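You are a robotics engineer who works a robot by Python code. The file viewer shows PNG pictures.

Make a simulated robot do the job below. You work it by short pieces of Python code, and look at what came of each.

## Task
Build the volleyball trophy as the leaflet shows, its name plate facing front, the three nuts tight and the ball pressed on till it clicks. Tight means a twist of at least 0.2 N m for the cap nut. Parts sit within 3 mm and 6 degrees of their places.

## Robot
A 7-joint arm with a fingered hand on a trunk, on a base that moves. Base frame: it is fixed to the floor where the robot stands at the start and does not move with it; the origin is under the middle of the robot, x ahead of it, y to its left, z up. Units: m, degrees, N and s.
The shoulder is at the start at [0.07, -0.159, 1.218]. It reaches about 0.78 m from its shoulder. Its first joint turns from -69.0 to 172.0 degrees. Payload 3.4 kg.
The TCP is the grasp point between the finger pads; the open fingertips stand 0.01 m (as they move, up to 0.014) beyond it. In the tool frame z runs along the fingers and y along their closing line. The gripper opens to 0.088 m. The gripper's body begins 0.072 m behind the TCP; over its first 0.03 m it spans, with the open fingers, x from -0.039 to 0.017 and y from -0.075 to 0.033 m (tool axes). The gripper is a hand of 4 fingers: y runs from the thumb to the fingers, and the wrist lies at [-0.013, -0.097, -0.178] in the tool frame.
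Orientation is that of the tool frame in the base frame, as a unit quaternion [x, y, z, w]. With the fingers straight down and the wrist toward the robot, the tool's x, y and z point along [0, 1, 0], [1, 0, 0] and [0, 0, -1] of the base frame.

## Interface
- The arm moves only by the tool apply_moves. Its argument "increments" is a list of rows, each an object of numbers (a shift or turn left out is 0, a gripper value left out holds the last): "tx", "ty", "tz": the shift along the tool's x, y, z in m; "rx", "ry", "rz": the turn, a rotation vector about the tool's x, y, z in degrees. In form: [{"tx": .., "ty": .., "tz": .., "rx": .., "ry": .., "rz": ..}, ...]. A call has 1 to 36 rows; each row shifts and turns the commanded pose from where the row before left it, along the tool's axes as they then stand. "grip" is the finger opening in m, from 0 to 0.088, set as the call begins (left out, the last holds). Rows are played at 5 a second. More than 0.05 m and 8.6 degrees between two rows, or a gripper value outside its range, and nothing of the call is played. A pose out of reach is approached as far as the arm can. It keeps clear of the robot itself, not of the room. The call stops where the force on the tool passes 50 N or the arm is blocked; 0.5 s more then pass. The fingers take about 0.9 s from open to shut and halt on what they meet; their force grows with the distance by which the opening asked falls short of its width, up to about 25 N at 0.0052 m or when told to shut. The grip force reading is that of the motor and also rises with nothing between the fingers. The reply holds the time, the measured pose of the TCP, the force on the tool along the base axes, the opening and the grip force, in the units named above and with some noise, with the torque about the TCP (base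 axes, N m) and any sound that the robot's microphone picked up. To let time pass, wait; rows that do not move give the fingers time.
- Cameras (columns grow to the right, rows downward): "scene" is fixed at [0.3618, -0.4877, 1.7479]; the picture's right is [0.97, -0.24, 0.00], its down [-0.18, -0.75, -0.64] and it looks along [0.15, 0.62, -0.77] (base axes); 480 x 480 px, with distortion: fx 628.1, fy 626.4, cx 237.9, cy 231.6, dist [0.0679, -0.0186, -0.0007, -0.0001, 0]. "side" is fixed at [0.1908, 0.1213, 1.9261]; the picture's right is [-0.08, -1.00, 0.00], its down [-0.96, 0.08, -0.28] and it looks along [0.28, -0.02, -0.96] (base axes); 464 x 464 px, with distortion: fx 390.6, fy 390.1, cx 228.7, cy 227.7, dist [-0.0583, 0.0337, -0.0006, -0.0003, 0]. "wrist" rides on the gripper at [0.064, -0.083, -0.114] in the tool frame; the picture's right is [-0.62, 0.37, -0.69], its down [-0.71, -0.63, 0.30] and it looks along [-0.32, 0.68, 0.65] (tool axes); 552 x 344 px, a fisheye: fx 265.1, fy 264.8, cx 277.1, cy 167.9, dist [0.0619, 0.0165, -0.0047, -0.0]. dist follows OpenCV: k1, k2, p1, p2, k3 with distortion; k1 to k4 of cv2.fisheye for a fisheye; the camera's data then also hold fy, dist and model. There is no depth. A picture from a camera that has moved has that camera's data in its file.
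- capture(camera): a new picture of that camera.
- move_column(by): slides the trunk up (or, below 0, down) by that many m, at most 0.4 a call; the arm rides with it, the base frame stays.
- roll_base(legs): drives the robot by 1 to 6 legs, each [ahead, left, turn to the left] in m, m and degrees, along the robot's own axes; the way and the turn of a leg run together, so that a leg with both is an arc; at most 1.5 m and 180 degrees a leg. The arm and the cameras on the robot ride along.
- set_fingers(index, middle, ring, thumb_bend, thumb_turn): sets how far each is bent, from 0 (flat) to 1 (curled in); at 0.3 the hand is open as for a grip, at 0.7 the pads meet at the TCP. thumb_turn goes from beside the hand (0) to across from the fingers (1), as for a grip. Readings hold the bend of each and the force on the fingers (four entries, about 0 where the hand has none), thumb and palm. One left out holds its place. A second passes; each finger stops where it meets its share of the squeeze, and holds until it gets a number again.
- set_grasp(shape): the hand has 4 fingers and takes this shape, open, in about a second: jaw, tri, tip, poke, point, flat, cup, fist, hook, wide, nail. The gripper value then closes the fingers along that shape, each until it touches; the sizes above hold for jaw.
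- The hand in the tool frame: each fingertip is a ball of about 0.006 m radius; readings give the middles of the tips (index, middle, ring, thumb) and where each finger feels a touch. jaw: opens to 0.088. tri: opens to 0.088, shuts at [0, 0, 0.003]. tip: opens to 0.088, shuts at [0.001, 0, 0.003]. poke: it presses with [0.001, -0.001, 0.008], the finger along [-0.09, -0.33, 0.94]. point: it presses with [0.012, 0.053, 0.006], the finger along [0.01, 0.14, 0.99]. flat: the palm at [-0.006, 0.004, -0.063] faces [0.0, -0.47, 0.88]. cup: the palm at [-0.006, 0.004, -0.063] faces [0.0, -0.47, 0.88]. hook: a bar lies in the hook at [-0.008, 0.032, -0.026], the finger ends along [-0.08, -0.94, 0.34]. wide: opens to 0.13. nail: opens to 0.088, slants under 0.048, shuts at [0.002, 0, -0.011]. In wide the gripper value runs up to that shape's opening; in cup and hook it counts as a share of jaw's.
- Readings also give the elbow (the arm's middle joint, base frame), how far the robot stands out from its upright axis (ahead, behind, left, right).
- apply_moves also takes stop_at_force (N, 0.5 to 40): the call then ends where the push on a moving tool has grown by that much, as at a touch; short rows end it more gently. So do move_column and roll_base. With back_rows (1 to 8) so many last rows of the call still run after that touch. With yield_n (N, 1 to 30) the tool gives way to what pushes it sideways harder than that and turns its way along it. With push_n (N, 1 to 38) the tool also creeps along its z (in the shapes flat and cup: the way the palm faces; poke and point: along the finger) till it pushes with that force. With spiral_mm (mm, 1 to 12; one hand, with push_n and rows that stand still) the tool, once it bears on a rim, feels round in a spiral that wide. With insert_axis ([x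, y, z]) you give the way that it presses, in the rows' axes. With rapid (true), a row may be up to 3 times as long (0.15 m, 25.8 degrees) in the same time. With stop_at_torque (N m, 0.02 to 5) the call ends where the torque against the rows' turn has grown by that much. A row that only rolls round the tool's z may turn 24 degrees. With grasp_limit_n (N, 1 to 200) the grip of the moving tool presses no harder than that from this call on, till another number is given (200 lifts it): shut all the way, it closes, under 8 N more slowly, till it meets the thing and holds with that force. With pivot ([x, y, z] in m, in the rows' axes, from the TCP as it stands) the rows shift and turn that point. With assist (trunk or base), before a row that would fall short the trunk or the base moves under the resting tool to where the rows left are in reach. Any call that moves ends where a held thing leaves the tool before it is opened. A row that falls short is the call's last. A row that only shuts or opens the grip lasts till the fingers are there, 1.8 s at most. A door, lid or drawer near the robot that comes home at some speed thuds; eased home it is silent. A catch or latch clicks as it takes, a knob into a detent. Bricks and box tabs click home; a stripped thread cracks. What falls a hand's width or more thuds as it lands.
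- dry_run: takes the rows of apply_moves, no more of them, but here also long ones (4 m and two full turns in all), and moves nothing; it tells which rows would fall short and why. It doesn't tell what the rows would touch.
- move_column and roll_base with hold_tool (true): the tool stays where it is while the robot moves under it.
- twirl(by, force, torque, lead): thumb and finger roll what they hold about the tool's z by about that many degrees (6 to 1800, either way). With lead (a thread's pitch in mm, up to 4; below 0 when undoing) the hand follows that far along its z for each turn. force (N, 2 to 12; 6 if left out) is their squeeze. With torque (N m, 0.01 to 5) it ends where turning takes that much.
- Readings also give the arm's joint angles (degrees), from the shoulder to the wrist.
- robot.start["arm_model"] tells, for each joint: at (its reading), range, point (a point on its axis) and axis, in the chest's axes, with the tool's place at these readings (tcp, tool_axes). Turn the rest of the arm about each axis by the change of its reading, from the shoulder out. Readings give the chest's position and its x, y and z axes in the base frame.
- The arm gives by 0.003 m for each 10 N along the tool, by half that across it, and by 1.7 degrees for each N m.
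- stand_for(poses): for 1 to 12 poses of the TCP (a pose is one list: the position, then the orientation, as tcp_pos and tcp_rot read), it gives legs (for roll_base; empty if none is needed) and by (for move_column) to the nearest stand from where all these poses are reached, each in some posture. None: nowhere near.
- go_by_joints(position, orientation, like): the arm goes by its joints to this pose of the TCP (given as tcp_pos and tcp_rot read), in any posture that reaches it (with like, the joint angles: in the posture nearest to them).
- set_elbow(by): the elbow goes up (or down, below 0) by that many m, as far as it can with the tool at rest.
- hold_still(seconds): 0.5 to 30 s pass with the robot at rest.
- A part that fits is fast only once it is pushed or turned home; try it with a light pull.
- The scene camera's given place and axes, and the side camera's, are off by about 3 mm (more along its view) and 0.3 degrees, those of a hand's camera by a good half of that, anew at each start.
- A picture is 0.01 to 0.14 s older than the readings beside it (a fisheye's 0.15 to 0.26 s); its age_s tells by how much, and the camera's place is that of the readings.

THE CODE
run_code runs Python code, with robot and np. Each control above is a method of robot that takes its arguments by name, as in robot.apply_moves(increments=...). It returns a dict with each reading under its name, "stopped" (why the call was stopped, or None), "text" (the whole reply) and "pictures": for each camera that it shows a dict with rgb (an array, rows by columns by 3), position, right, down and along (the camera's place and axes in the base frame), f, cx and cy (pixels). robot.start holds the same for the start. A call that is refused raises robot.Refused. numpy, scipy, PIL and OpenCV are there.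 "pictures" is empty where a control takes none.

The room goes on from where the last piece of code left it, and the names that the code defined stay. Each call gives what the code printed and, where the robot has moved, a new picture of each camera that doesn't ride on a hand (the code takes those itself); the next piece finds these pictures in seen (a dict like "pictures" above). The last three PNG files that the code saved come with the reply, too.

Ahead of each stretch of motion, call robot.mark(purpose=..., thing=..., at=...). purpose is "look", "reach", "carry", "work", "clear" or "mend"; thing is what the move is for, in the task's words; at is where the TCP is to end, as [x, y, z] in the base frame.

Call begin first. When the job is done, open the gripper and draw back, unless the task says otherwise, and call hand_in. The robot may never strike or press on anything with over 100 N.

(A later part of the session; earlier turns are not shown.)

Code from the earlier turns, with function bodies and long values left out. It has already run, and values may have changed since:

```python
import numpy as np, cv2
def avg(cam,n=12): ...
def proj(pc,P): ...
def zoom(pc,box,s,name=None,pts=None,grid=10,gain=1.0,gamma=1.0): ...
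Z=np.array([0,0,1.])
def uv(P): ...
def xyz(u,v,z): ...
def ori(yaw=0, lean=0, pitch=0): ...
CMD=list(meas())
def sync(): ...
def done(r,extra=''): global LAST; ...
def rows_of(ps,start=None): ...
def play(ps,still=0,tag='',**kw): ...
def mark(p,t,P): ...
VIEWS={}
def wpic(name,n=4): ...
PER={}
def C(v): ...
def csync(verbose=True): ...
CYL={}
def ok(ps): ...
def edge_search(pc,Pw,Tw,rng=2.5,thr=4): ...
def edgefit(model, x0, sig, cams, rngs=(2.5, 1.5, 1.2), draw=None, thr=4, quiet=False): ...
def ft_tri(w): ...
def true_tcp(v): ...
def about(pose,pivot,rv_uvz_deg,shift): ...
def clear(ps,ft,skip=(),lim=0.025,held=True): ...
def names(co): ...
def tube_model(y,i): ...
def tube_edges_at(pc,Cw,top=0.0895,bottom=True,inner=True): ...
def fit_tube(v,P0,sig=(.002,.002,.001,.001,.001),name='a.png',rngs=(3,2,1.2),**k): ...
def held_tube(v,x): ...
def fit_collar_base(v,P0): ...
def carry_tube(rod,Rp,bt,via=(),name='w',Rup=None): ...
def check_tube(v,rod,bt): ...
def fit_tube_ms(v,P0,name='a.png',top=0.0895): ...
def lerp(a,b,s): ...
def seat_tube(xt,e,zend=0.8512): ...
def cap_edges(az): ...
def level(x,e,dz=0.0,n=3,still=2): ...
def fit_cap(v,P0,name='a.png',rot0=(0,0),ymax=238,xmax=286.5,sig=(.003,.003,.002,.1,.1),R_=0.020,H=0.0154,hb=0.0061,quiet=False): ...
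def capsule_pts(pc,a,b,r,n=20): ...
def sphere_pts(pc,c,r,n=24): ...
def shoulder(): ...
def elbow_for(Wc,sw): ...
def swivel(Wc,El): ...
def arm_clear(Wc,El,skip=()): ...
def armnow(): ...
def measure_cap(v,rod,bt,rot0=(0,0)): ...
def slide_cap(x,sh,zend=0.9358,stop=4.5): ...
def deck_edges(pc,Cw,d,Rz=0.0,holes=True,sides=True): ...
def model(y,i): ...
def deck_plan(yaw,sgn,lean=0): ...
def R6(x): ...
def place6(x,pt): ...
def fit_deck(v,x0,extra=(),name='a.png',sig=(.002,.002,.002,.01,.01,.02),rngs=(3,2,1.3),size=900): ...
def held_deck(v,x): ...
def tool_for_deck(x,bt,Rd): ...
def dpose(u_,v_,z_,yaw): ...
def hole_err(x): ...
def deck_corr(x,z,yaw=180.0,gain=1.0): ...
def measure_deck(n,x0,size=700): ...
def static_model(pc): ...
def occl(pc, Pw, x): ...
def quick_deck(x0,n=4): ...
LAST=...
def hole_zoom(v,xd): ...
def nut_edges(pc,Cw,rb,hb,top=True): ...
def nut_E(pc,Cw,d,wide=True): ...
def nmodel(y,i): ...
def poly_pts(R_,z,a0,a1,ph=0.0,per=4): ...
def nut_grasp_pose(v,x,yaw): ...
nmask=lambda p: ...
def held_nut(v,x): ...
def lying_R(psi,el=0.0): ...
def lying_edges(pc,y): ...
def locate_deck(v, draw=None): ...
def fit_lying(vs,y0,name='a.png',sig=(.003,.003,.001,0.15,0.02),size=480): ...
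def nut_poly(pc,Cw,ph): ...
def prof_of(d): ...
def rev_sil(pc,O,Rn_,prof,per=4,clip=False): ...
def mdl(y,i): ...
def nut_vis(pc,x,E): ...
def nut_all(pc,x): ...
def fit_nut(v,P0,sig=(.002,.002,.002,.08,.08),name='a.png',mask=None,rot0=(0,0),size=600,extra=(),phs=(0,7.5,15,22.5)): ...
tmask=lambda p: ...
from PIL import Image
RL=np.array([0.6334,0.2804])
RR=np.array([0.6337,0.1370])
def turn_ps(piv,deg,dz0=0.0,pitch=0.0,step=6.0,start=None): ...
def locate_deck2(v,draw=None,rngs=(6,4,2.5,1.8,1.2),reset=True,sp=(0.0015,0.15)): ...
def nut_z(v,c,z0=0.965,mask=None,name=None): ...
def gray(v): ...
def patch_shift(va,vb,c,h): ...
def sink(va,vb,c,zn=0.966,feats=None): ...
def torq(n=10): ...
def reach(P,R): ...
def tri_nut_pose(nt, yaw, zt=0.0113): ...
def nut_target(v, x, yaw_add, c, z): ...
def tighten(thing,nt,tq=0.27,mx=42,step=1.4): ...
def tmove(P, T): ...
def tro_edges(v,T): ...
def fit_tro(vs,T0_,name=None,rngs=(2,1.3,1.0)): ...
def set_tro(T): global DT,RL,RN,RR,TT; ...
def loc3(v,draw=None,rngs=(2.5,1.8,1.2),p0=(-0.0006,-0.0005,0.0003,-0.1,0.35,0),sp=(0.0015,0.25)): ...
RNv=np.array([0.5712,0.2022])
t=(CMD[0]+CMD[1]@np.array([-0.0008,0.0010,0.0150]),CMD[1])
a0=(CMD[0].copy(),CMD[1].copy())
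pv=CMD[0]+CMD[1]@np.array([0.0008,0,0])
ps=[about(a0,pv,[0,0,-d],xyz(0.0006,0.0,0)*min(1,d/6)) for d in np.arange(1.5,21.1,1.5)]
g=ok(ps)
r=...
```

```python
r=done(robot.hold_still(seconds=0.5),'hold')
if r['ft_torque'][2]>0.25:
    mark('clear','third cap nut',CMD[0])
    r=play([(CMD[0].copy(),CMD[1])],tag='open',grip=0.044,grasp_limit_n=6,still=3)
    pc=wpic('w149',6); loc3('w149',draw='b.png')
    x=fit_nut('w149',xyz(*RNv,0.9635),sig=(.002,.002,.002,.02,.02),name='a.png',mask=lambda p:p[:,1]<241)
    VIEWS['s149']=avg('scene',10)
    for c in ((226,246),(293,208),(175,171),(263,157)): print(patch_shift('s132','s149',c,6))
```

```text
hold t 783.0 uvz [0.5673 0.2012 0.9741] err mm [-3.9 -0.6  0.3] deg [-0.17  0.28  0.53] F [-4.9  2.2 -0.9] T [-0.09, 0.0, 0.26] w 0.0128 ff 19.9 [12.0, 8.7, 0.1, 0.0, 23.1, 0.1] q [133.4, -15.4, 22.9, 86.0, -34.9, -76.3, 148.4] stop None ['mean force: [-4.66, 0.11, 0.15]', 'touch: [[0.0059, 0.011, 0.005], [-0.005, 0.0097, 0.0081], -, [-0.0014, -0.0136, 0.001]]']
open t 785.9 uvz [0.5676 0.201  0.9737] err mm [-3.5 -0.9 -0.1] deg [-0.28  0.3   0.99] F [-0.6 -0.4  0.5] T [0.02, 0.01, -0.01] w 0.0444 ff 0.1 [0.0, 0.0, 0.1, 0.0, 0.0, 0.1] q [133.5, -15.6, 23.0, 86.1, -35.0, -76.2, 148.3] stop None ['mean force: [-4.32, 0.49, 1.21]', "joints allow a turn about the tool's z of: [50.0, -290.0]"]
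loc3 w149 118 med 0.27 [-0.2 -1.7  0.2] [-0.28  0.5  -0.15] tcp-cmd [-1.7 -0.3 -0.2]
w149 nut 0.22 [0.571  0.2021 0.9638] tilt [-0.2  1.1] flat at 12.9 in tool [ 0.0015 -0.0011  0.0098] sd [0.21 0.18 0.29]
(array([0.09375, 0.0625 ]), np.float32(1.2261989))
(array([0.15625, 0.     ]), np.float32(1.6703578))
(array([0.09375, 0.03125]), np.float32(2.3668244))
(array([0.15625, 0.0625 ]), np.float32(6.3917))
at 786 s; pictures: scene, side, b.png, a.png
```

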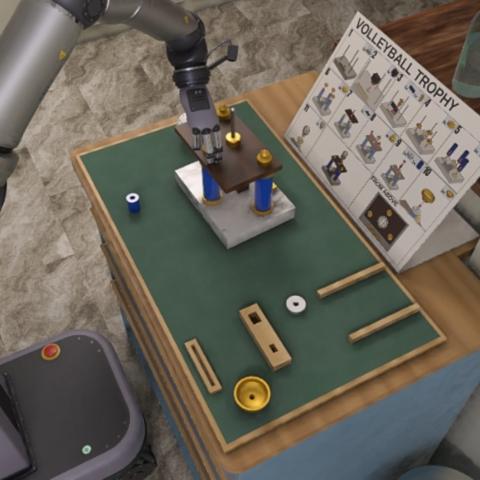

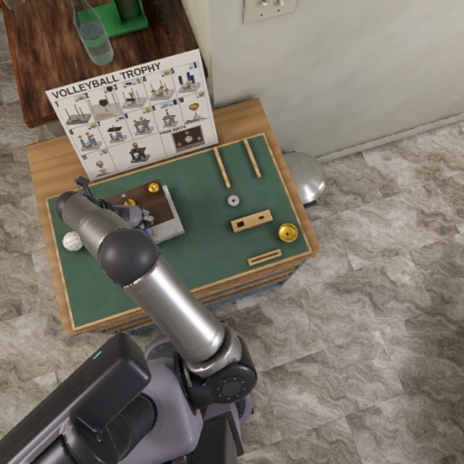

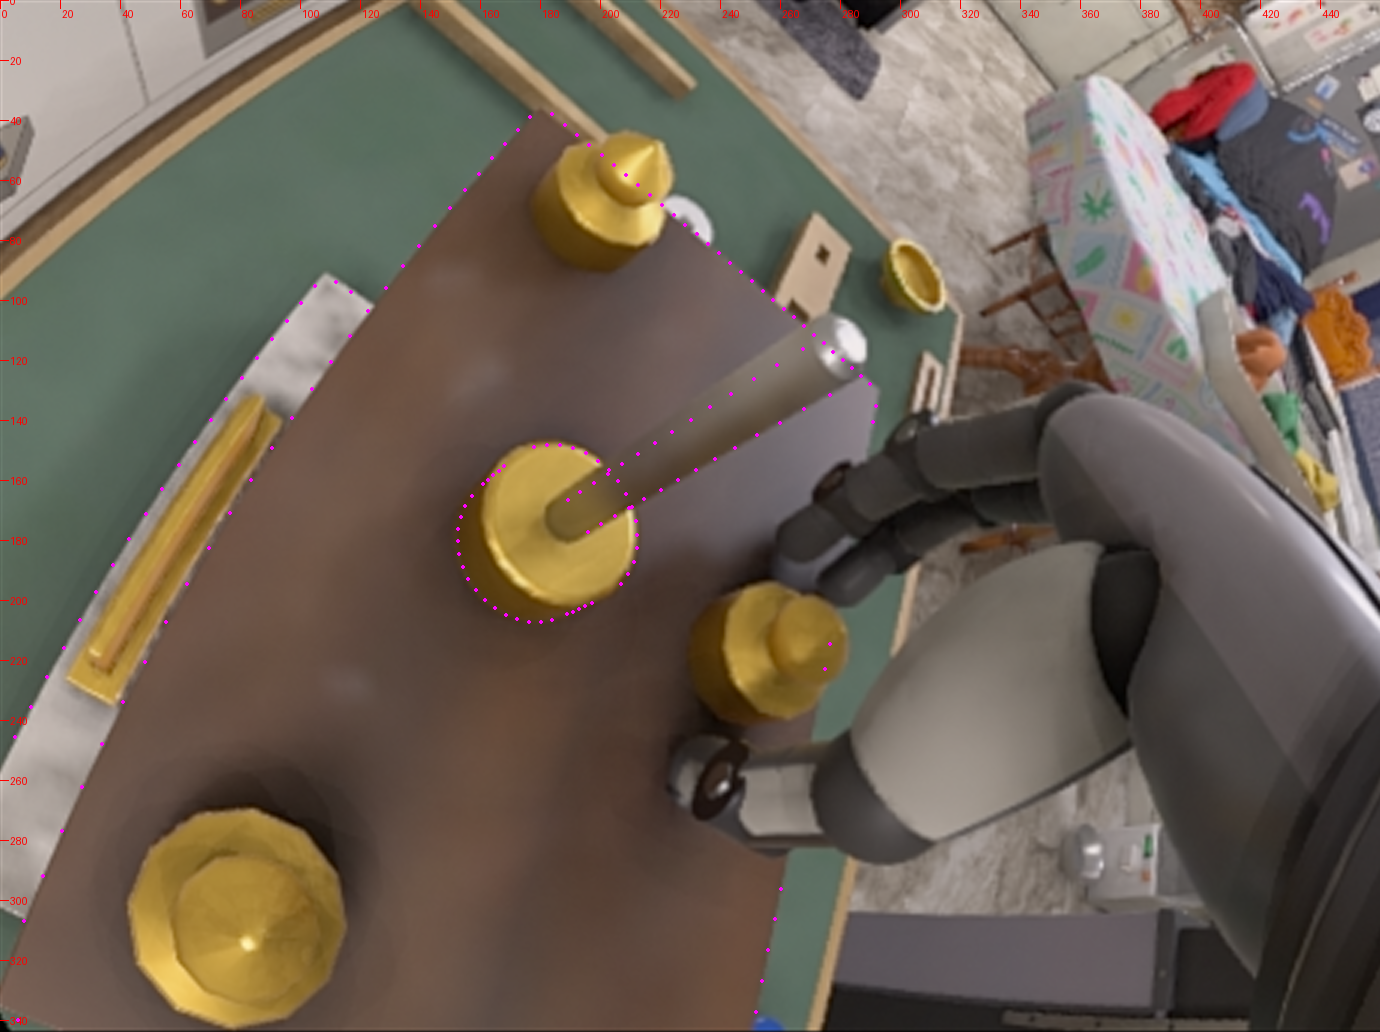

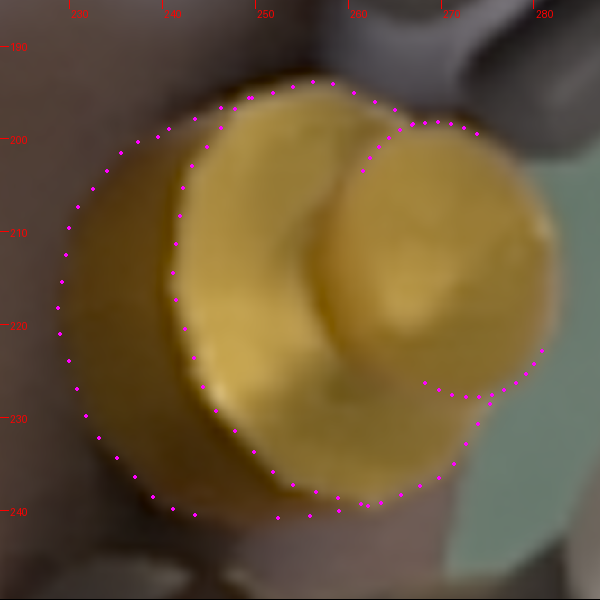

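```python
ims=[zoom(VIEWS[v],(224,186,290,246),7.4,gamma=0.55,grid=10) for v in ('w146','w147','w148','w149')]
im=Image.new('RGB',(ims[0].width*2,ims[0].height*2))
for i,m in enumerate(ims): im.paste(m,((i%2)*m.width,(i//2)*m.height))
im.save('a.png')
def phase_scan(v,P0,mask):
    pc=C(v); out=[]
    for ph in range(0,30,3):
        x0=np.r_[uv(P0),0,0,np.radians(ph)]; E=nut_all(pc,x0); kp=mask(proj(pc,place6(x0,E)[0])); E=(E[0][kp],E[1][kp])
        x,sd=edgefit(lambda x,i:place6(x,E),x0,[.002,.002,.002,.01,.01,0.0005],[pc],rngs=(2.5,1.5,1.2),quiet=True)
        Pw,Tw=place6(x,E); q,n,g=edge_search(pc,Pw,Tw,1.2,4); res=np.abs(((proj(pc,Pw)-q)*n).sum(1)); out.append(np.mean(np.where(g,np.minimum(res,0.6),0.6)))
    print(v,np.round(out,2))
for v,P in (('w146',xyz(0.5714,0.2017,0.9637)),('w147',xyz(0.5703,0.2003,0.9616)),('w148',xyz(0.57,0.2012,0.9623)),('w149',xyz(0.571,0.2021,0.9638))):
    phase_scan(v,P,lambda p:(p[:,1]<228)&((p[:,0]<254)|(p[:,1]>201)))
```

```text
w146 [0.21 0.18 0.2  0.24 0.25 0.29 0.32 0.28 0.27 0.24]
w147 [0.31 0.31 0.27 0.27 0.27 0.28 0.3  0.28 0.29 0.32]
w148 [0.23 0.23 0.25 0.29 0.26 0.24 0.23 0.21 0.2  0.2 ]
w149 [0.31 0.29 0.26 0.22 0.24 0.24 0.26 0.26 0.29 0.3 ]
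at 786 s; pictures: a.png
```

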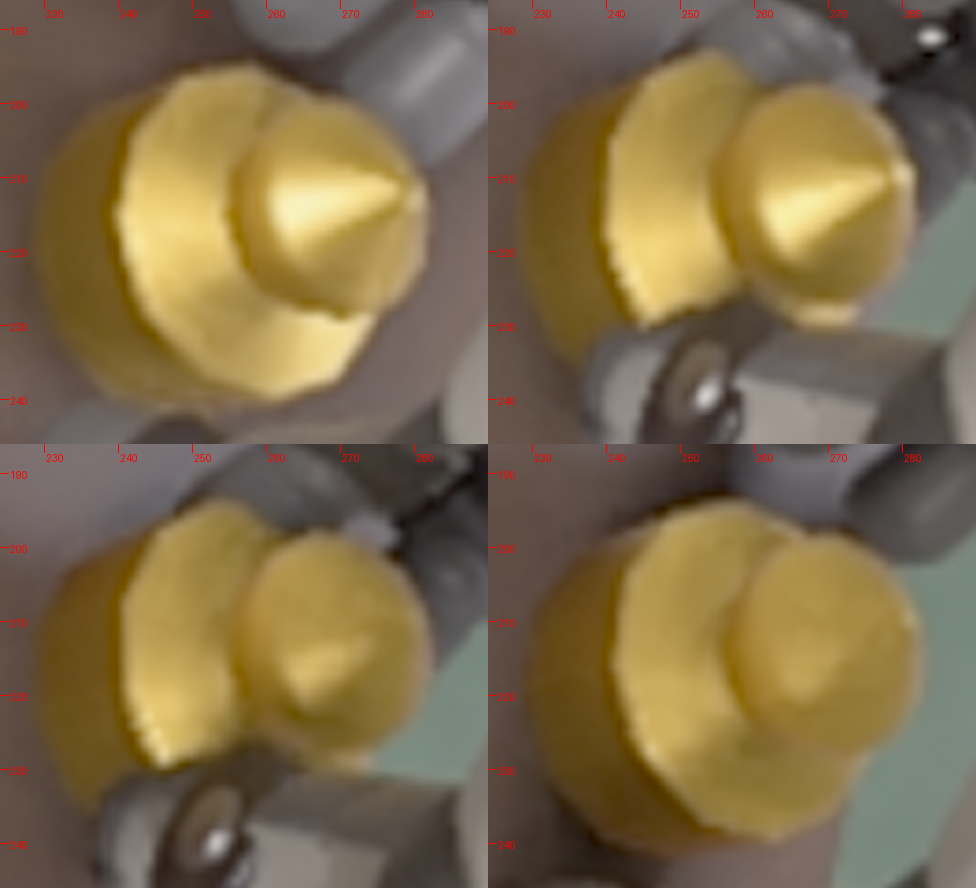

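```python
mark('work','third cap nut',CMD[0])
r=play([(CMD[0].copy(),CMD[1])],tag='shut',grip=0.0,grasp_limit_n=18,still=7); print(r['fingertips'])
wpic('w150',3)
if np.hypot(*r['mean force'][:2])<5:
    a0=(CMD[0].copy(),CMD[1].copy()); pv=CMD[0]+CMD[1]@np.array([0.0004,0,0])
    for ch in range(5):
        ps=[about(a0,pv,[0,0,-(ch*6+d)],np.zeros(3)) for d in (1.5,3,4.5,6)]; g=ok(ps)
        if not g[0]: print(g); break
        r=play(ps,tag='test %d'%(ch*6+6),stop_at_force=5,still=1); wpic('w15%d'%(ch+1),2)
        if r['stopped']: csync(); break
        if r['ft_torque'][2]>0.29: break
vs=[v for v in VIEWS if v.startswith('w15')]
for v in vs:
    PER[v]=PER['w149'].copy(); x=fit_nut(v,true_tcp(v)[0]+true_tcp(v)[1]@np.array([0.001,0,0.0108]),mask=lambda p:(p[:,1]<228)&((p[:,0]<254)|(p[:,1]>201)),sig=(.002,.002,.002,.01,.01),name=None)
ims=[zoom(VIEWS[v],(224,186,290,246),7.4,gamma=0.55,grid=10) for v in vs]
im=Image.new('RGB',(ims[0].width*3,ims[0].height*2))
for i,m in enumerate(ims): im.paste(m,((i%3)*m.width,(i//3)*m.height))
im.save('a.png')
```

```text
shut t 788.1 uvz [0.5662 0.2015 0.9747] err mm [-4.9 -0.3  0.9] deg [-0.45  0.58  0.88] F [-7.4  2.4  4.5] T [0.06, 0.0, -0.09] w 0.0072 ff 17.9 [0.1, 0.0, 0.0, 0.1, 0.1, 0.0] q [133.7, -15.6, 23.0, 86.3, -34.9, -76.5, 148.3] stop None ['mean force: [-1.0, -1.23, 2.55]', "joints allow a turn about the tool's z of: [50.0, -290.0]"]
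[[0.01, 0.0091, 0.0043], [-0.0079, 0.0057, 0.0034], [-0.0208, -0.0053, -0.0479], [-0.0025, -0.0143, 0.0025]]
test 6 t 788.8 uvz [0.5561 0.2001 0.9755] err mm [-15.   -1.7   1.7] deg [-0.77  1.06  6.65] F [-27.1  -3.9  21.1] T [0.04, 0.45, -0.14] w 0.0014 ff 17.3 [7.9, 0.0, 0.0, 0.0, 0.0, 0.0] q [134.1, -15.7, 23.1, 87.4, -34.6, -76.6, 148.5] stop stopped in row 1: the force on the tool changed by as much as was asked; the commanded pose now lies on the row's line, as far along as the tool got ['touch: [[0.0125, 0.0053, 0.006], -, -, -]', "joints allow a turn about the tool's z of: [50.0, -280.0]", "stopped in row 1: the force on the tool changed by as much as was asked; the commanded pose now lies on the row's line, as far along as the tool got"]
csync [10.2  1.7 -0.8] [ 0.34 -0.42  0.31] 0.0077 20
w15 nut 0.51 [ 0.4007 -0.0935  0.8564] tilt [0.1 0.4] flat at 29.3 in tool [0.0025 0.0039 0.0124] sd [0.55 0.35 0.8 ]
w150 nut 0.24 [0.5681 0.2017 0.961 ] tilt [-0.8  0.8] flat at 14.8 in tool [ 0.0023 -0.0018  0.0131] sd [0.31 0.36 0.6 ]
w151 nut 0.47 [0.5582 0.1974 0.9675] tilt [0. 0.] flat at 22.1 in tool [ 0.0012 -0.0005  0.0091] sd [0.52 0.52 0.84]
at 789 s; pictures: scene, side, a.png
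```

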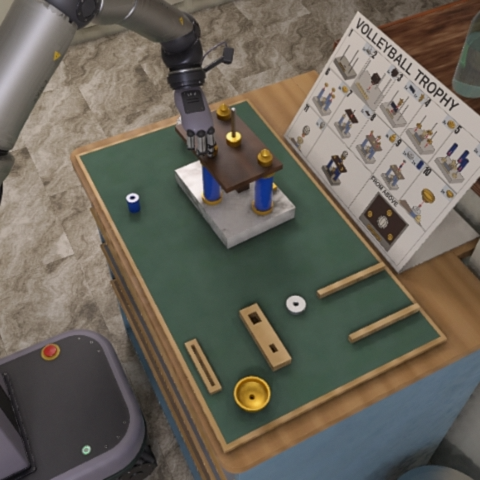

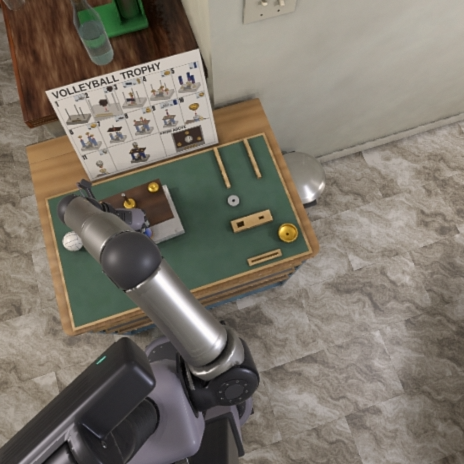

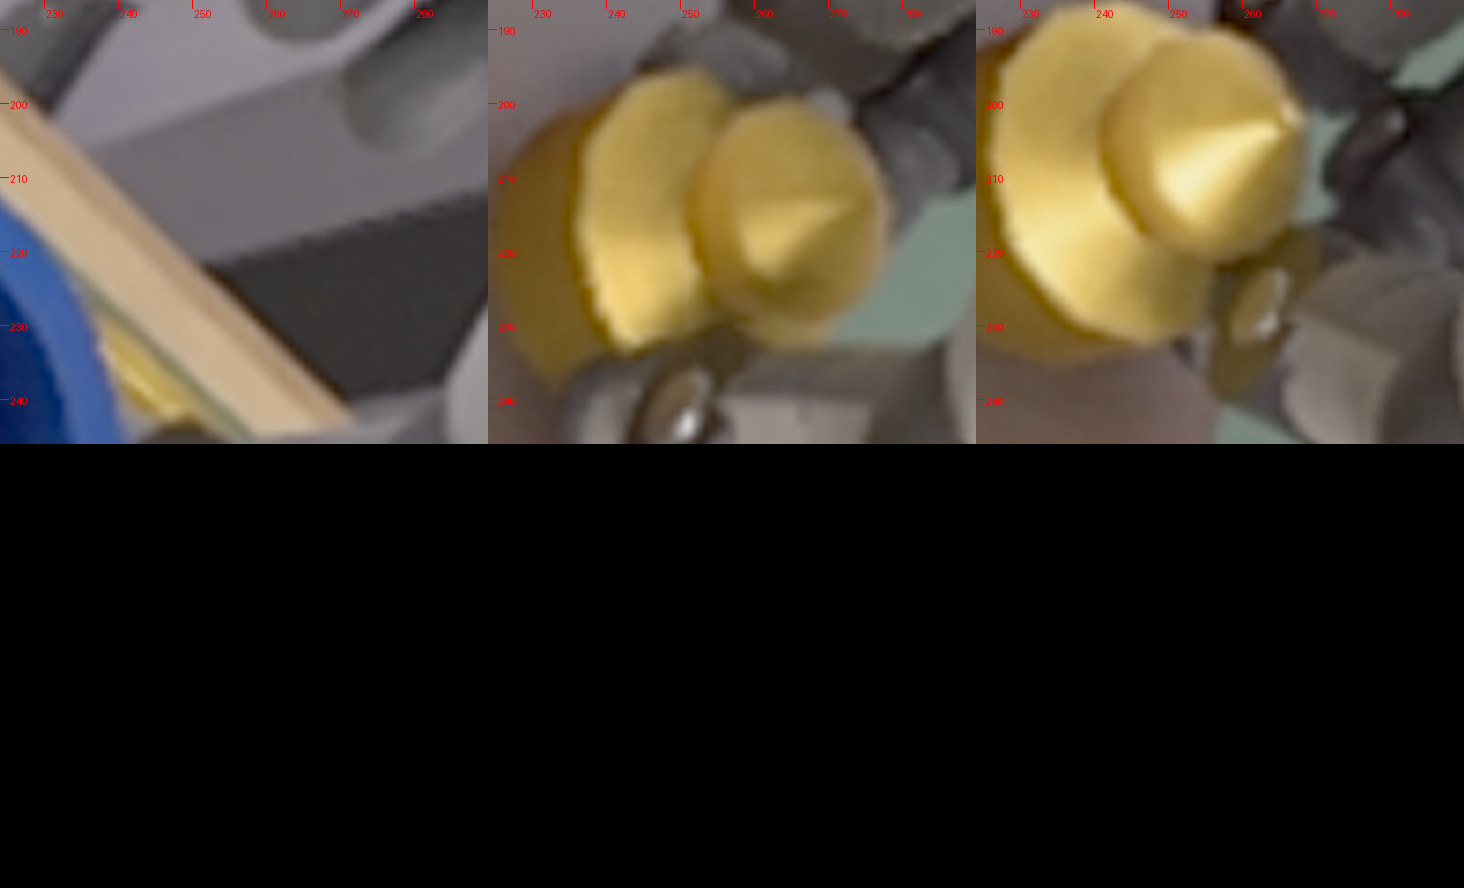

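```python
print(LAST['text']); d=robot.dry_run(increments=[dict(tx=0.0)]); print(d['text'])
print(uv(CMD[0]))
pc=wpic('w152',4); zoom(VIEWS['w152'],(130,120,360,330),6,'a.png',gamma=0.6,grid=20)
VIEWS['s152']=avg('scene',8); zoom(C('s152'),(170,100,300,260),6,'b.png',gamma=0.7,grid=20)
for c in ((226,246),(293,208),(175,171),(263,157)): print(patch_shift('s132','s152',c,6))
```

```text
time: 788.8
tcp_pos: [0.494, 0.3244, 0.9755]
tcp_rot: [1.0, 0.01, -0.007, 0.009]
contact_force: [-25.4, -10.1, 21.1]
ft_torque: [0.04, 0.45, -0.14]
gripper_width: 0.0014
finger_force: 17.3
shape: tri
bend: [0.68, 0.74, 1.0, 0.68, 1.0]
finger forces: [7.9, 0.0, 0.0, 0.0, 0.0, 0.0]
fingertips: [[0.0097, 0.0048, 0.0041], [-0.0076, -0.003, -0.0015], [-0.0206, -0.0066, -0.0532], [-0.0004, 0.0004, -0.0027]]
touch: [[0.0125, 0.0053, 0.006], -, -, -]
joint angles: [134.1, -15.7, 23.1, 87.4, -34.6, -76.6, 148.5]
elbow: [0.3278, 0.2643, 1.3327]
joints allow a turn about the tool's z of: [50.0, -280.0]
trunk travel left (down, up): [-0.791, 0.049]
robot x, y, heading: [0.0395, 0.2691, 13.5]
stands out: [0.564, 0.251, 0.257, 0.261]
chest position: [0.0347, 0.264, 1.1692]
chest axes: [[0.972, 0.2349, 0.0041], [-0.2349, 0.972, 0.0021], [-0.0035, -0.003, 1.0]]
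stopped in row 1: the force on the tool changed by as much as was asked; the commanded pose now lies on the row's line, as far along as the tool got
every row is in reach
fingertips at the last pose, as now bent (base frame): [[0.506, 0.343, 0.977], [0.495, 0.339, 0.977], [0.481, 0.333, 1.03], [0.502, 0.317, 0.981]]
[0.55608042 0.20011479 0.9755    ]
(array([ 0.34375, -1.125  ]), np.float32(7.718245))
(array([ 0.75  , -0.3125]), np.float32(2.9063249))
(array([ 0.75   , -1.90625]), np.float32(6.8336544))
(array([ 3.40625, -2.03125]), np.float32(8.524696))
at 790 s; pictures: scene, side, a.png, b.png
```

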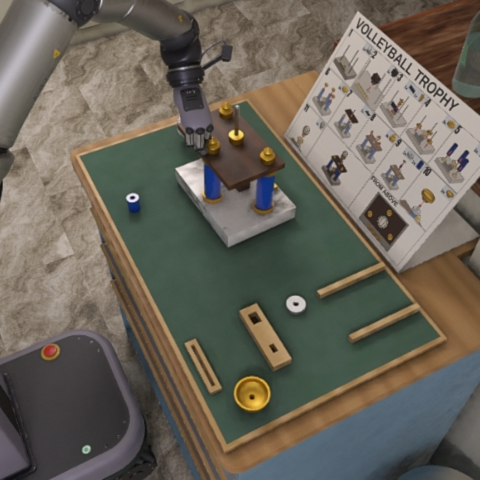

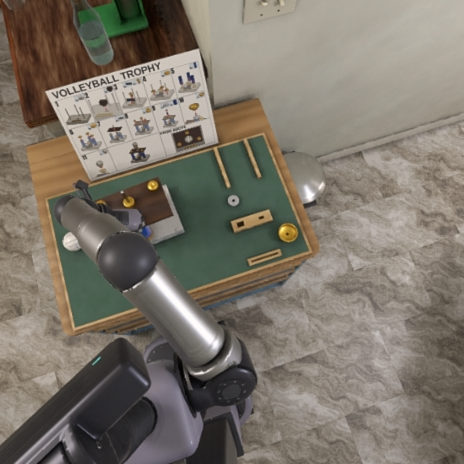

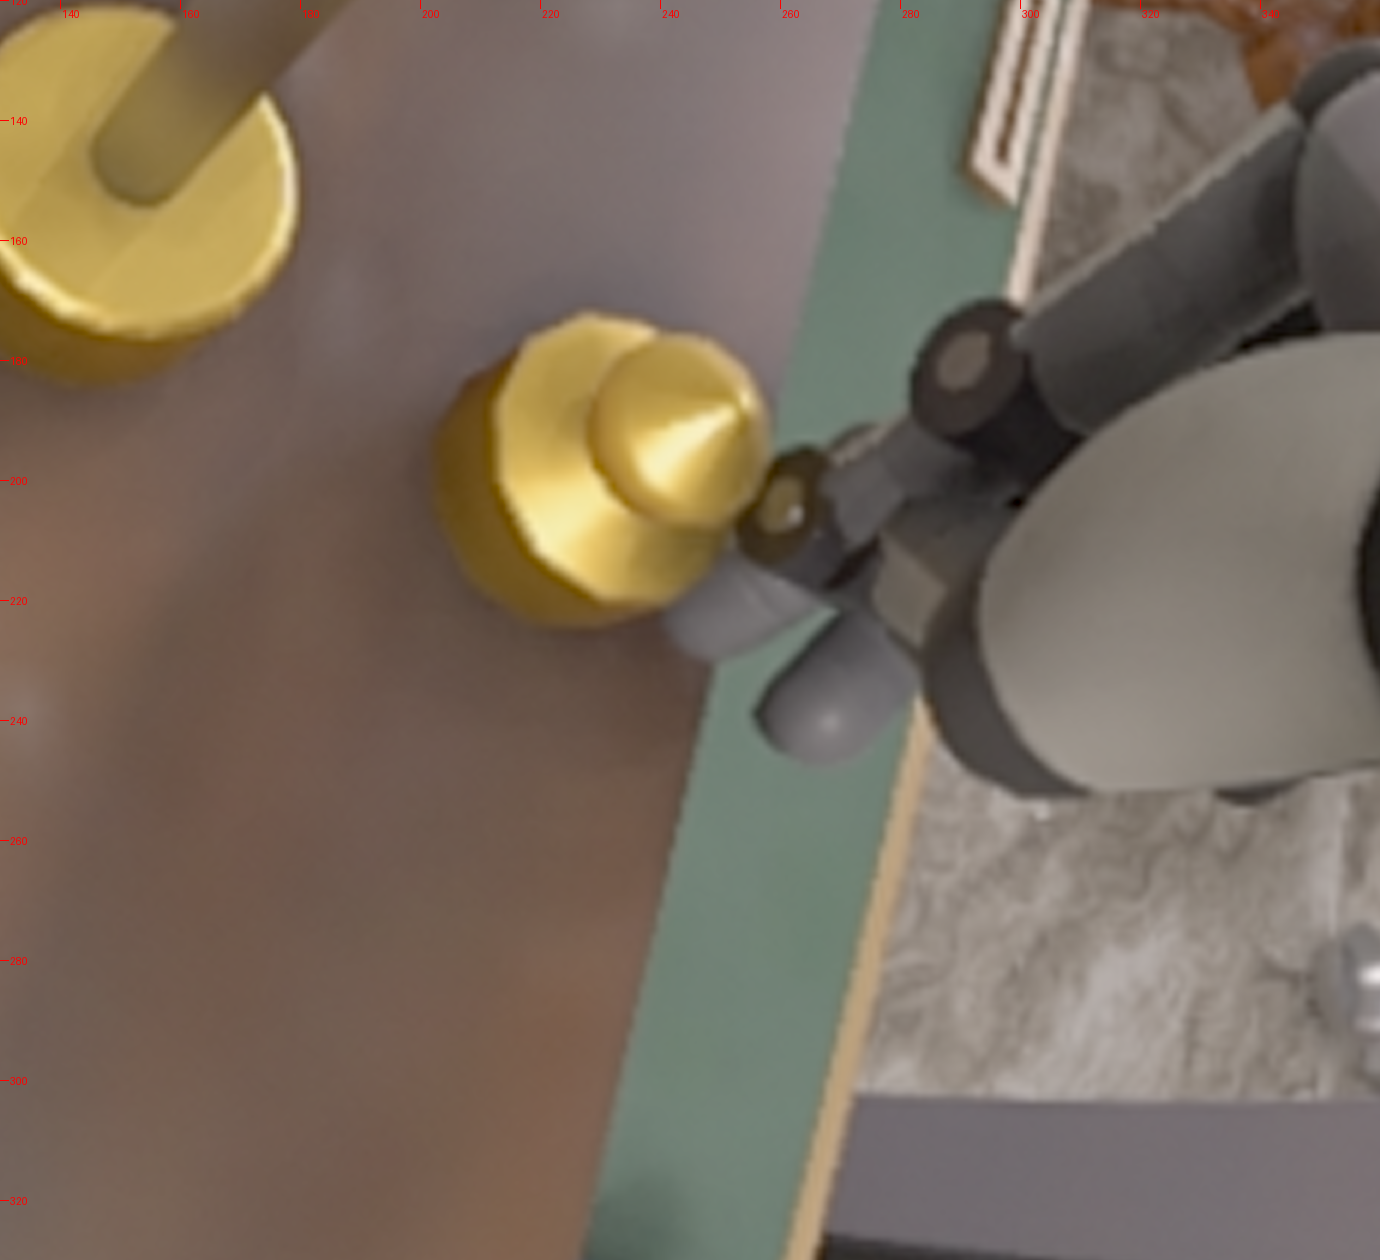

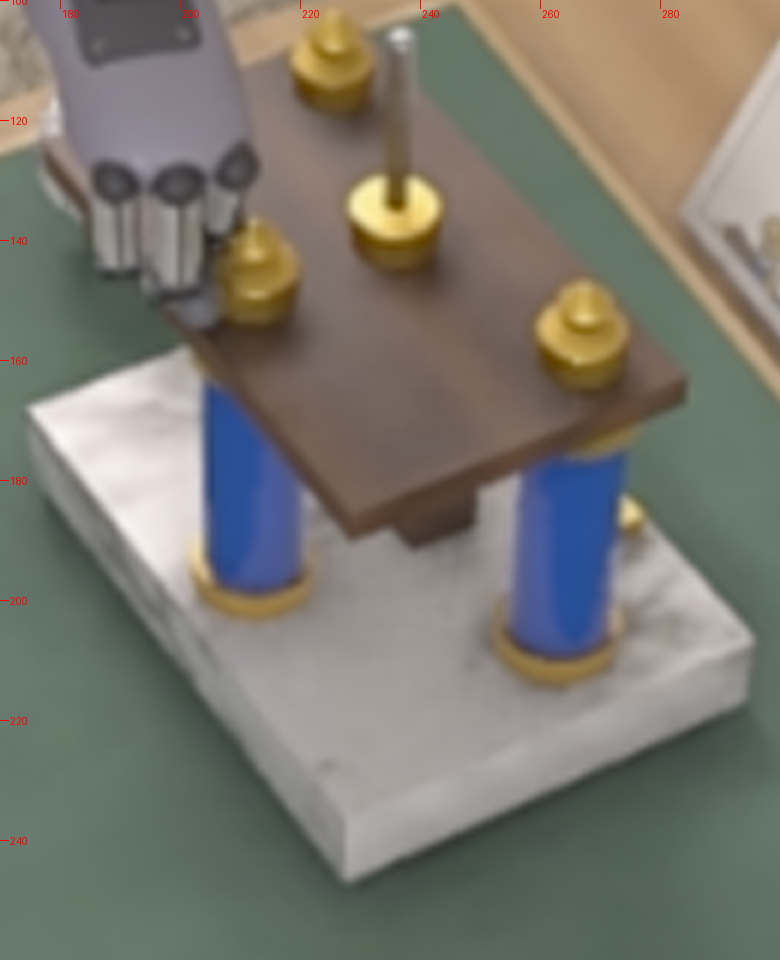

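```python
mark('mend','trophy',CMD[0]+xyz(-0.012,0,0.002))
for rep in range(3):
    a0=(CMD[0].copy(),CMD[1].copy()); n=12 if rep==0 else 8
    ps=[(a0[0]+xyz(-0.0011*i,0,0.00008*i),a0[1]) for i in range(1,n+1)]
    g=ok(ps)
    if not g[0]: print(g); break
    r=robot.apply_moves(increments=rows_of(ps)); CMD[:]=ps[-1]; done(r,'back')
    if r['stopped']: sync()
    VIEWS['s153']=avg('scene',4); sft=patch_shift('s132','s153',(263,157),6)[0]; print(sft,patch_shift('s132','s153',(175,171),6)[0])
    if np.hypot(*r['contact_force'][:2])<1.8 and sum(r['finger forces'])<1: break
zoom(C('s153'),(170,100,300,260),6,'b.png',gamma=0.7,grid=20)
pc=wpic('w153',4); zoom(VIEWS['w153'],(130,120,360,330),6,'a.png',gamma=0.6,grid=20)
```

```text
back t 793.2 uvz [0.5518 0.2039 0.9751] err mm [ 9.   3.8 -1.4] deg [ 0.37 -0.44  0.34] F [-1.5  1.8  2.5] T [0.0, -0.03, 0.04] w 0.0 ff 17.8 [6.4, 0.1, 0.0, 0.1, 0.1, 0.1] q [136.1, -15.8, 24.0, 90.2, -34.1, -75.1, 149.5] stop None ['touch: [[0.0055, -0.006, -0.0067], -, -, -]', "joints allow a turn about the tool's z of: [50.0, -280.0]"]
[ 0.53125 -0.03125] [0.3125  0.03125]
back t 795.1 uvz [0.5434 0.2031 0.9764] err mm [ 9.3  2.9 -0.7] deg [ 0.26 -0.41  0.23] F [ 1.3 -0.5  0.1] T [-0.01, 0.0, -0.05] w 0.0 ff 17.7 [0.0, 0.0, 0.1, 0.0, 0.0, 0.0] q [137.4, -15.9, 24.5, 92.4, -33.6, -74.4, 150.3] stop None ["joints allow a turn about the tool's z of: [50.0, -280.0]"]
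[ 0.53125 -0.03125] [0.3125  0.03125]
at 795 s; pictures: scene, side, b.png, a.png
```

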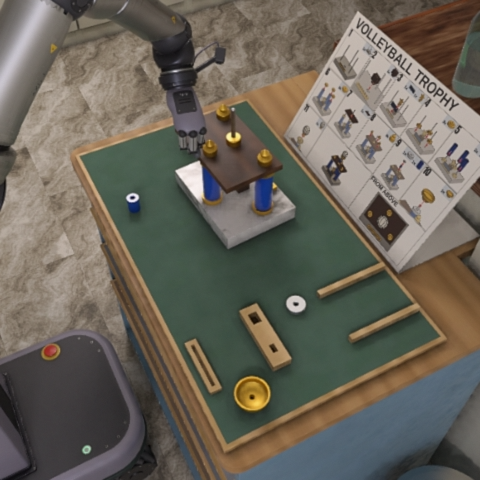

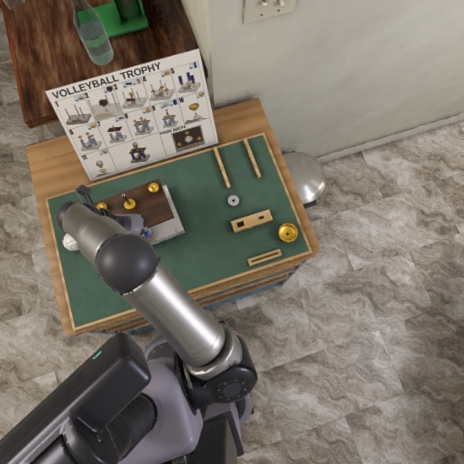

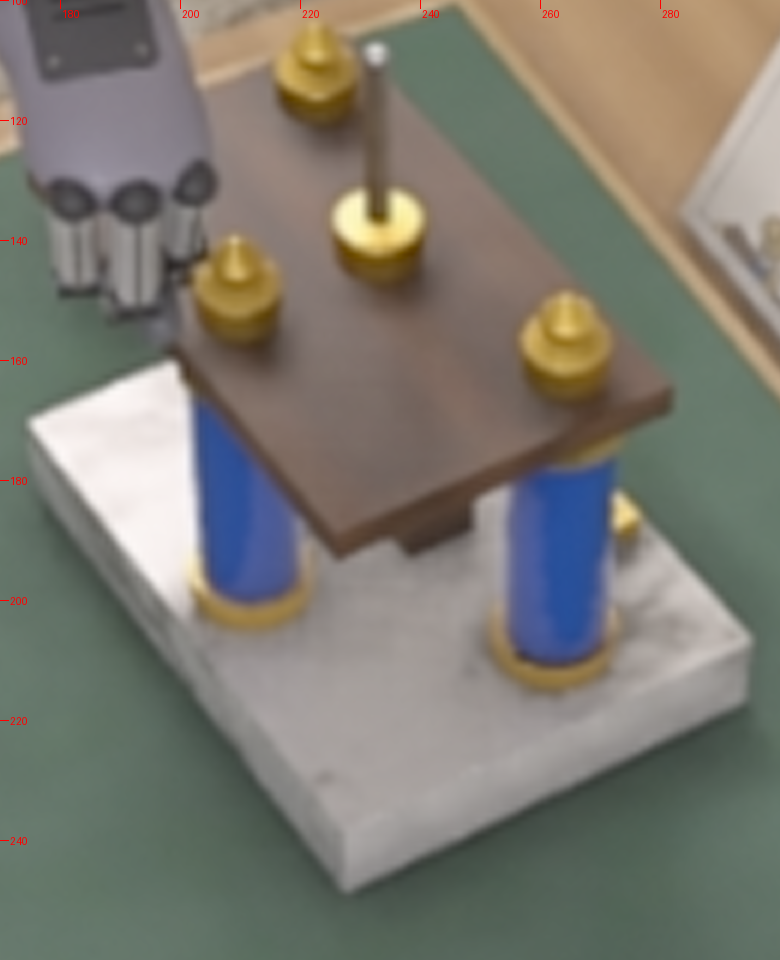

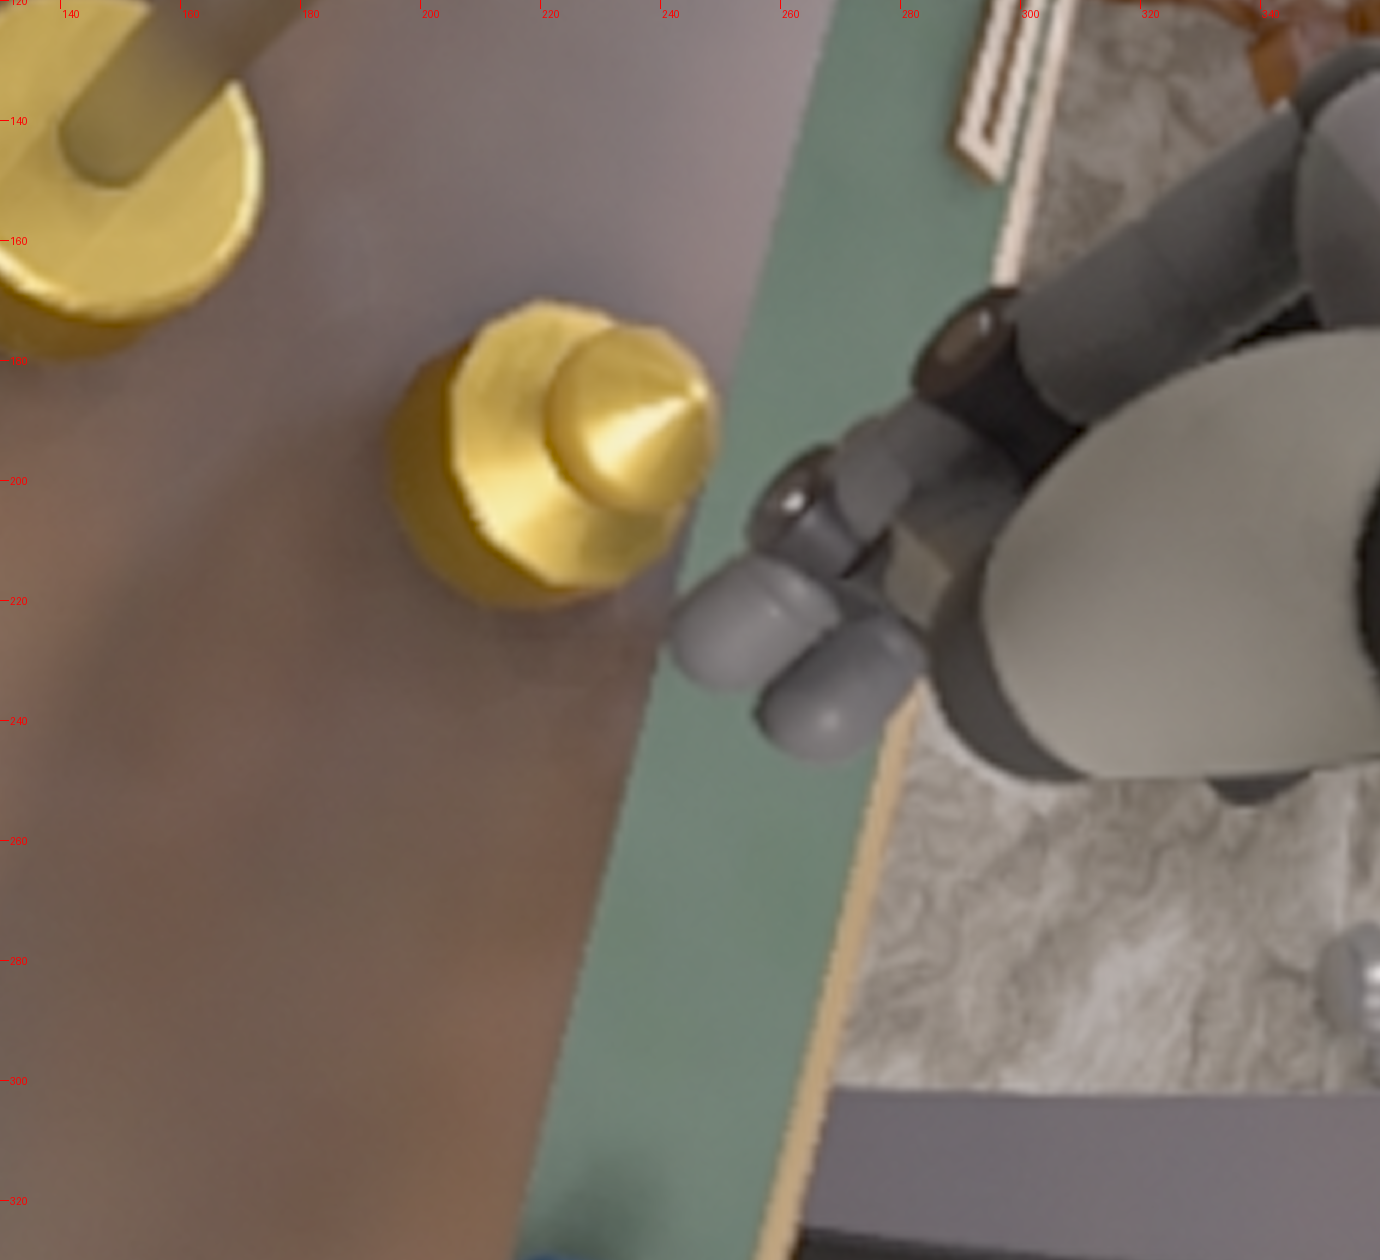

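```python
csync(); VIEWS['s153']=avg('scene',10)
Tb=fit_tro(['s153'],[0.006,-0.0021,np.radians(3.9)]); Tb0=fit_tro(['s132'],[0.0056,-0.0021,np.radians(3.9)])
d=np.array([patch_shift('s132','s153',c,6)[0] for c in ((226,246),(293,208),(175,171),(263,157),(232,138))]); print(d)
pc=wpic('w154',8); loc3('w154',draw='b.png')
x=fit_nut('w154',xyz(0.572,0.202,0.9635),sig=(.002,.002,.002,.02,.02),name='a.png'); xl=fit_nut('w154',xyz(*RL,0.9635),sig=(.002,.002,.001,.01,.01),name=None); xr=fit_nut('w154',xyz(*RR,0.9635),sig=(.002,.002,.001,.01,.01),name=None)
```

```text
csync [ 9.8  3.7 -1.2] [ 0.34 -0.42  0.28] 0.0011 20
['s153'] [ 6.15 -2.47] 4.14 [0.09 0.1  1.59]
['s132'] [ 5.56 -2.09] 3.93 [0.08 0.09 1.36]
[[ 0.34375  0.0625 ]
 [ 0.375   -0.09375]
 [ 0.3125   0.03125]
 [ 0.53125 -0.03125]
 [ 0.34375  0.03125]]
loc3 w154 121 med 0.32 [ 2.2 -0.7  0.7] [-0.04 -0.62  0.83] tcp-cmd [ 0.8 -0.6 -0.4]
w154 nut 0.22 [0.5703 0.2022 0.9631] tilt [-0.2 -1. ] flat at 26.1 in tool [ 0.0252 -0.0047  0.0126] sd [0.14 0.17 0.3 ]
w154 nut 0.34 [0.6352 0.2789 0.9648] tilt [-0.1 -0.2] flat at 3.3 in tool [ 0.072  -0.0935  0.0104] sd [0.06 0.06 0.22]
w154 nut 0.25 [0.6454 0.1342 0.9637] tilt [-1.  -1.3] flat at 10.6 in tool [0.1131 0.0456 0.0129] sd [0.1  0.4  0.32]
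at 795 s; pictures: scene, side, b.png, a.png
```

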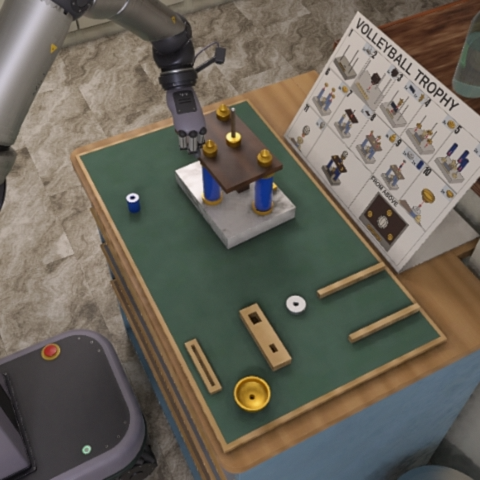

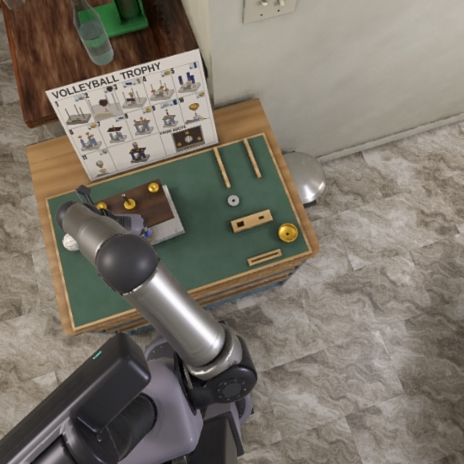

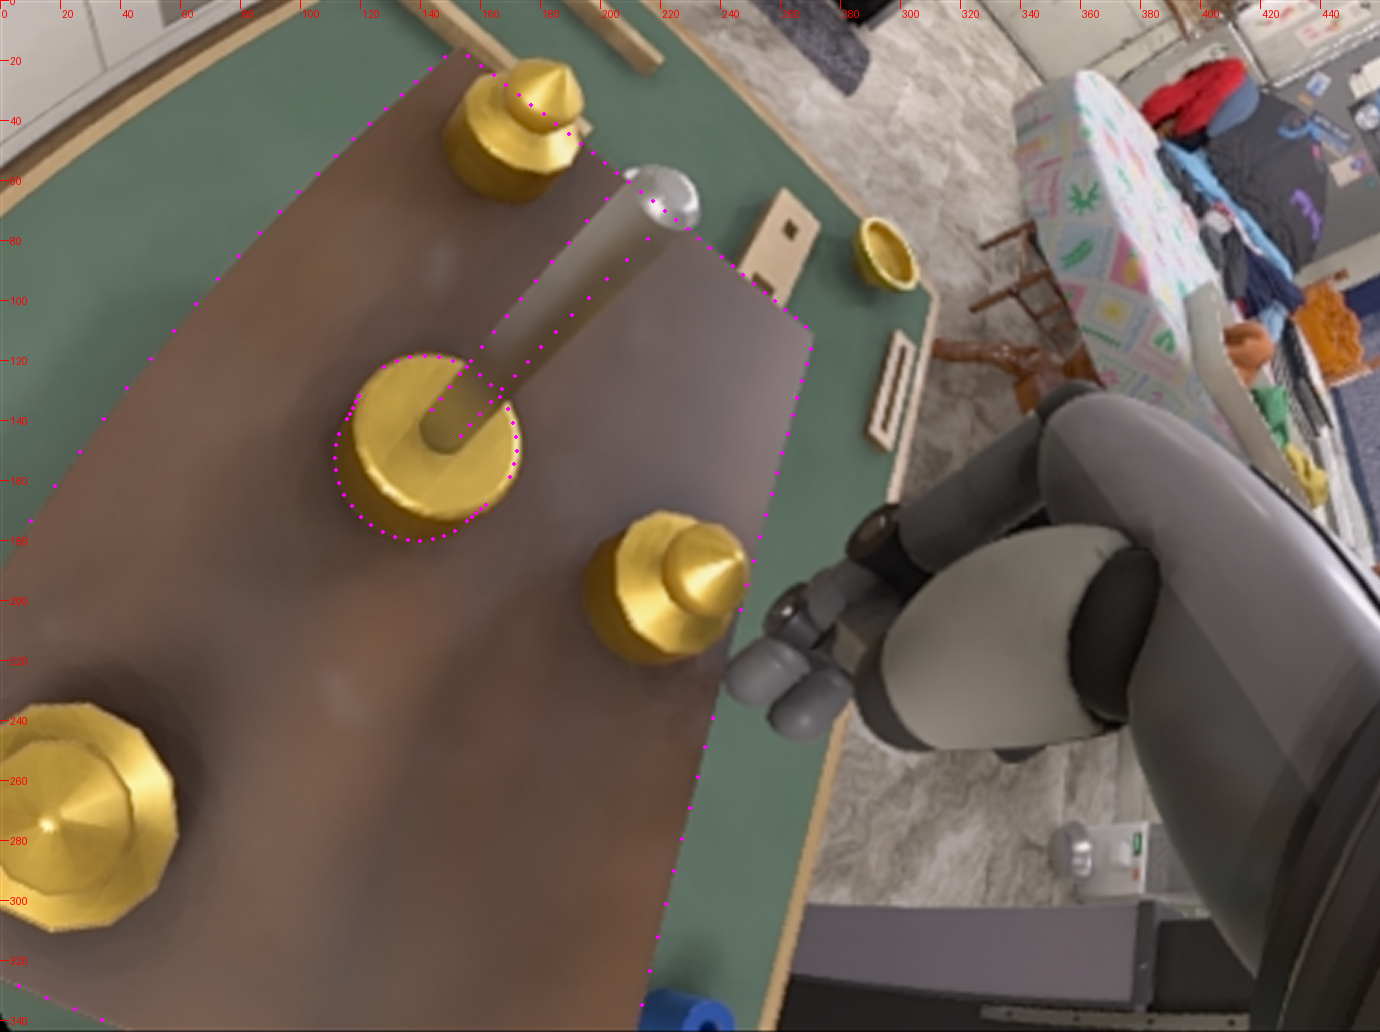

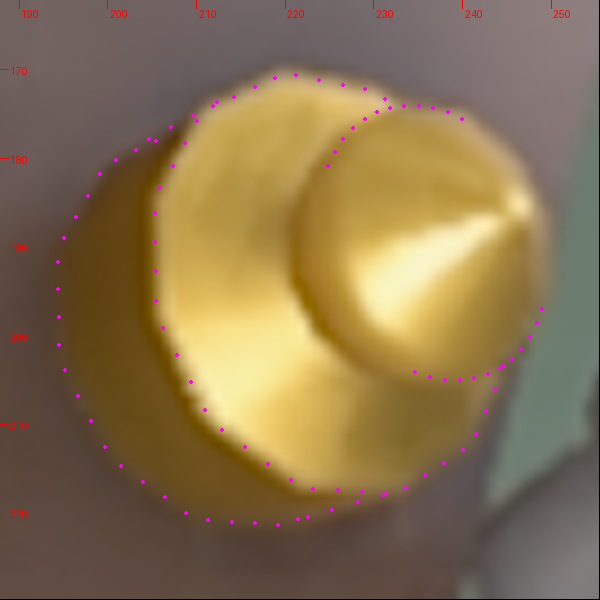

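```python
set_tro([0.0068,-0.00245,np.radians(4.0)]); RNv=np.array([0.5719,0.2017]); CYL['nutN']=(xyz(*RNv,0)[:2],0.0137,0.9635,0.976); CYL['acornN']=(xyz(*RNv,0)[:2],0.0085,0.976,0.993)
Pn=CMD[0]+CMD[1]@np.array([0.0252,-0.0047,0.0126])+xyz(0.0006,-0.0004,0); Rv=ori(-61); t=(Pn-Rv@np.array([-0.0006,0.0,0.0120]),Rv); print(uv(t[0]))
a0=(CMD[0].copy(),CMD[1].copy())
ps=[(a0[0]+Z*0.001,a0[1]),(a0[0]+Z*0.003,a0[1]),(a0[0]+Z*0.004,a0[1])]+[(lerp(a0,t,s)[0]+Z*0.004*min(1,(1-s)*3),lerp(a0,t,s)[1]) for s in (0.08,0.22,0.4,0.58,0.76,0.9,0.97,1.0)]
ps2=ps+[about(t,t[0],[0,0,-d],np.zeros(3)) for d in np.arange(4,71,4)]
print(ok(ps2),clear(ps[3:],ft_tri(0.042),held=False))
if ok(ps)[0]:
    mark('mend','third cap nut',t[0])
    r=robot.apply_moves(increments=rows_of(ps+[ps[-1]]*3),grip=0.042,grasp_limit_n=6); CMD[:]=ps[-1]; done(r,'centre')
    if r['stopped']: sync(); csync()
    pc=wpic('w155',6); loc3('w155')
    x=fit_nut('w155',true_tcp('w155')[0]+true_tcp('w155')[1]@np.array([-0.0005,0,0.012]),mask=lambda p:p[:,1]<241,sig=(.002,.002,.002,.02,.02),name='a.png')
```

```text
L [0.63514313 0.27915976] R [0.64544548 0.13613001] N [0.57032914 0.20255196] stud [0.62035 0.20615]
[0.57048515 0.20288883 0.97507102]
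(True, 'every row is in reach') {'deck2': (1.6, 'f0'), 'nutN': (3.6, 'f0'), 'acornN': (8.9, 'f0'), 'capN': (14.2, 'f0'), 'rodN': (15.6, 'f0'), 'boss': (19.1, 'f0')}
centre t 797.9 uvz [0.5701 0.2025 0.9758] err mm [-0.4 -0.4  0.7] deg [-0.13  0.1  -0.15] F [ 1.   0.5 -0.1] T [-0.01, 0.04, 0.01] w 0.0413 ff 0.0 [0.0, 0.0, 0.1, 0.1, 0.0, 0.0] q [142.2, -10.4, 28.3, 105.7, -60.8, -56.4, 134.5] stop None ['mean force: [-0.07, -0.09, 0.06]', "joints allow a turn about the tool's z of: [90.0, -240.0]"]
loc3 w155 158 med 0.2 [ 0.8 -1.9 -0.5] [-0.24  0.1  -0.22] tcp-cmd [ 0.4 -0.1  0.9]
w155 nut 0.23 [0.5718 0.2012 0.9638] tilt [-1.4  0.4] flat at 27.7 in tool [0.0001 0.0019 0.0121] sd [0.09 0.28 0.33]
at 798 s; pictures: scene, side, a.png
```

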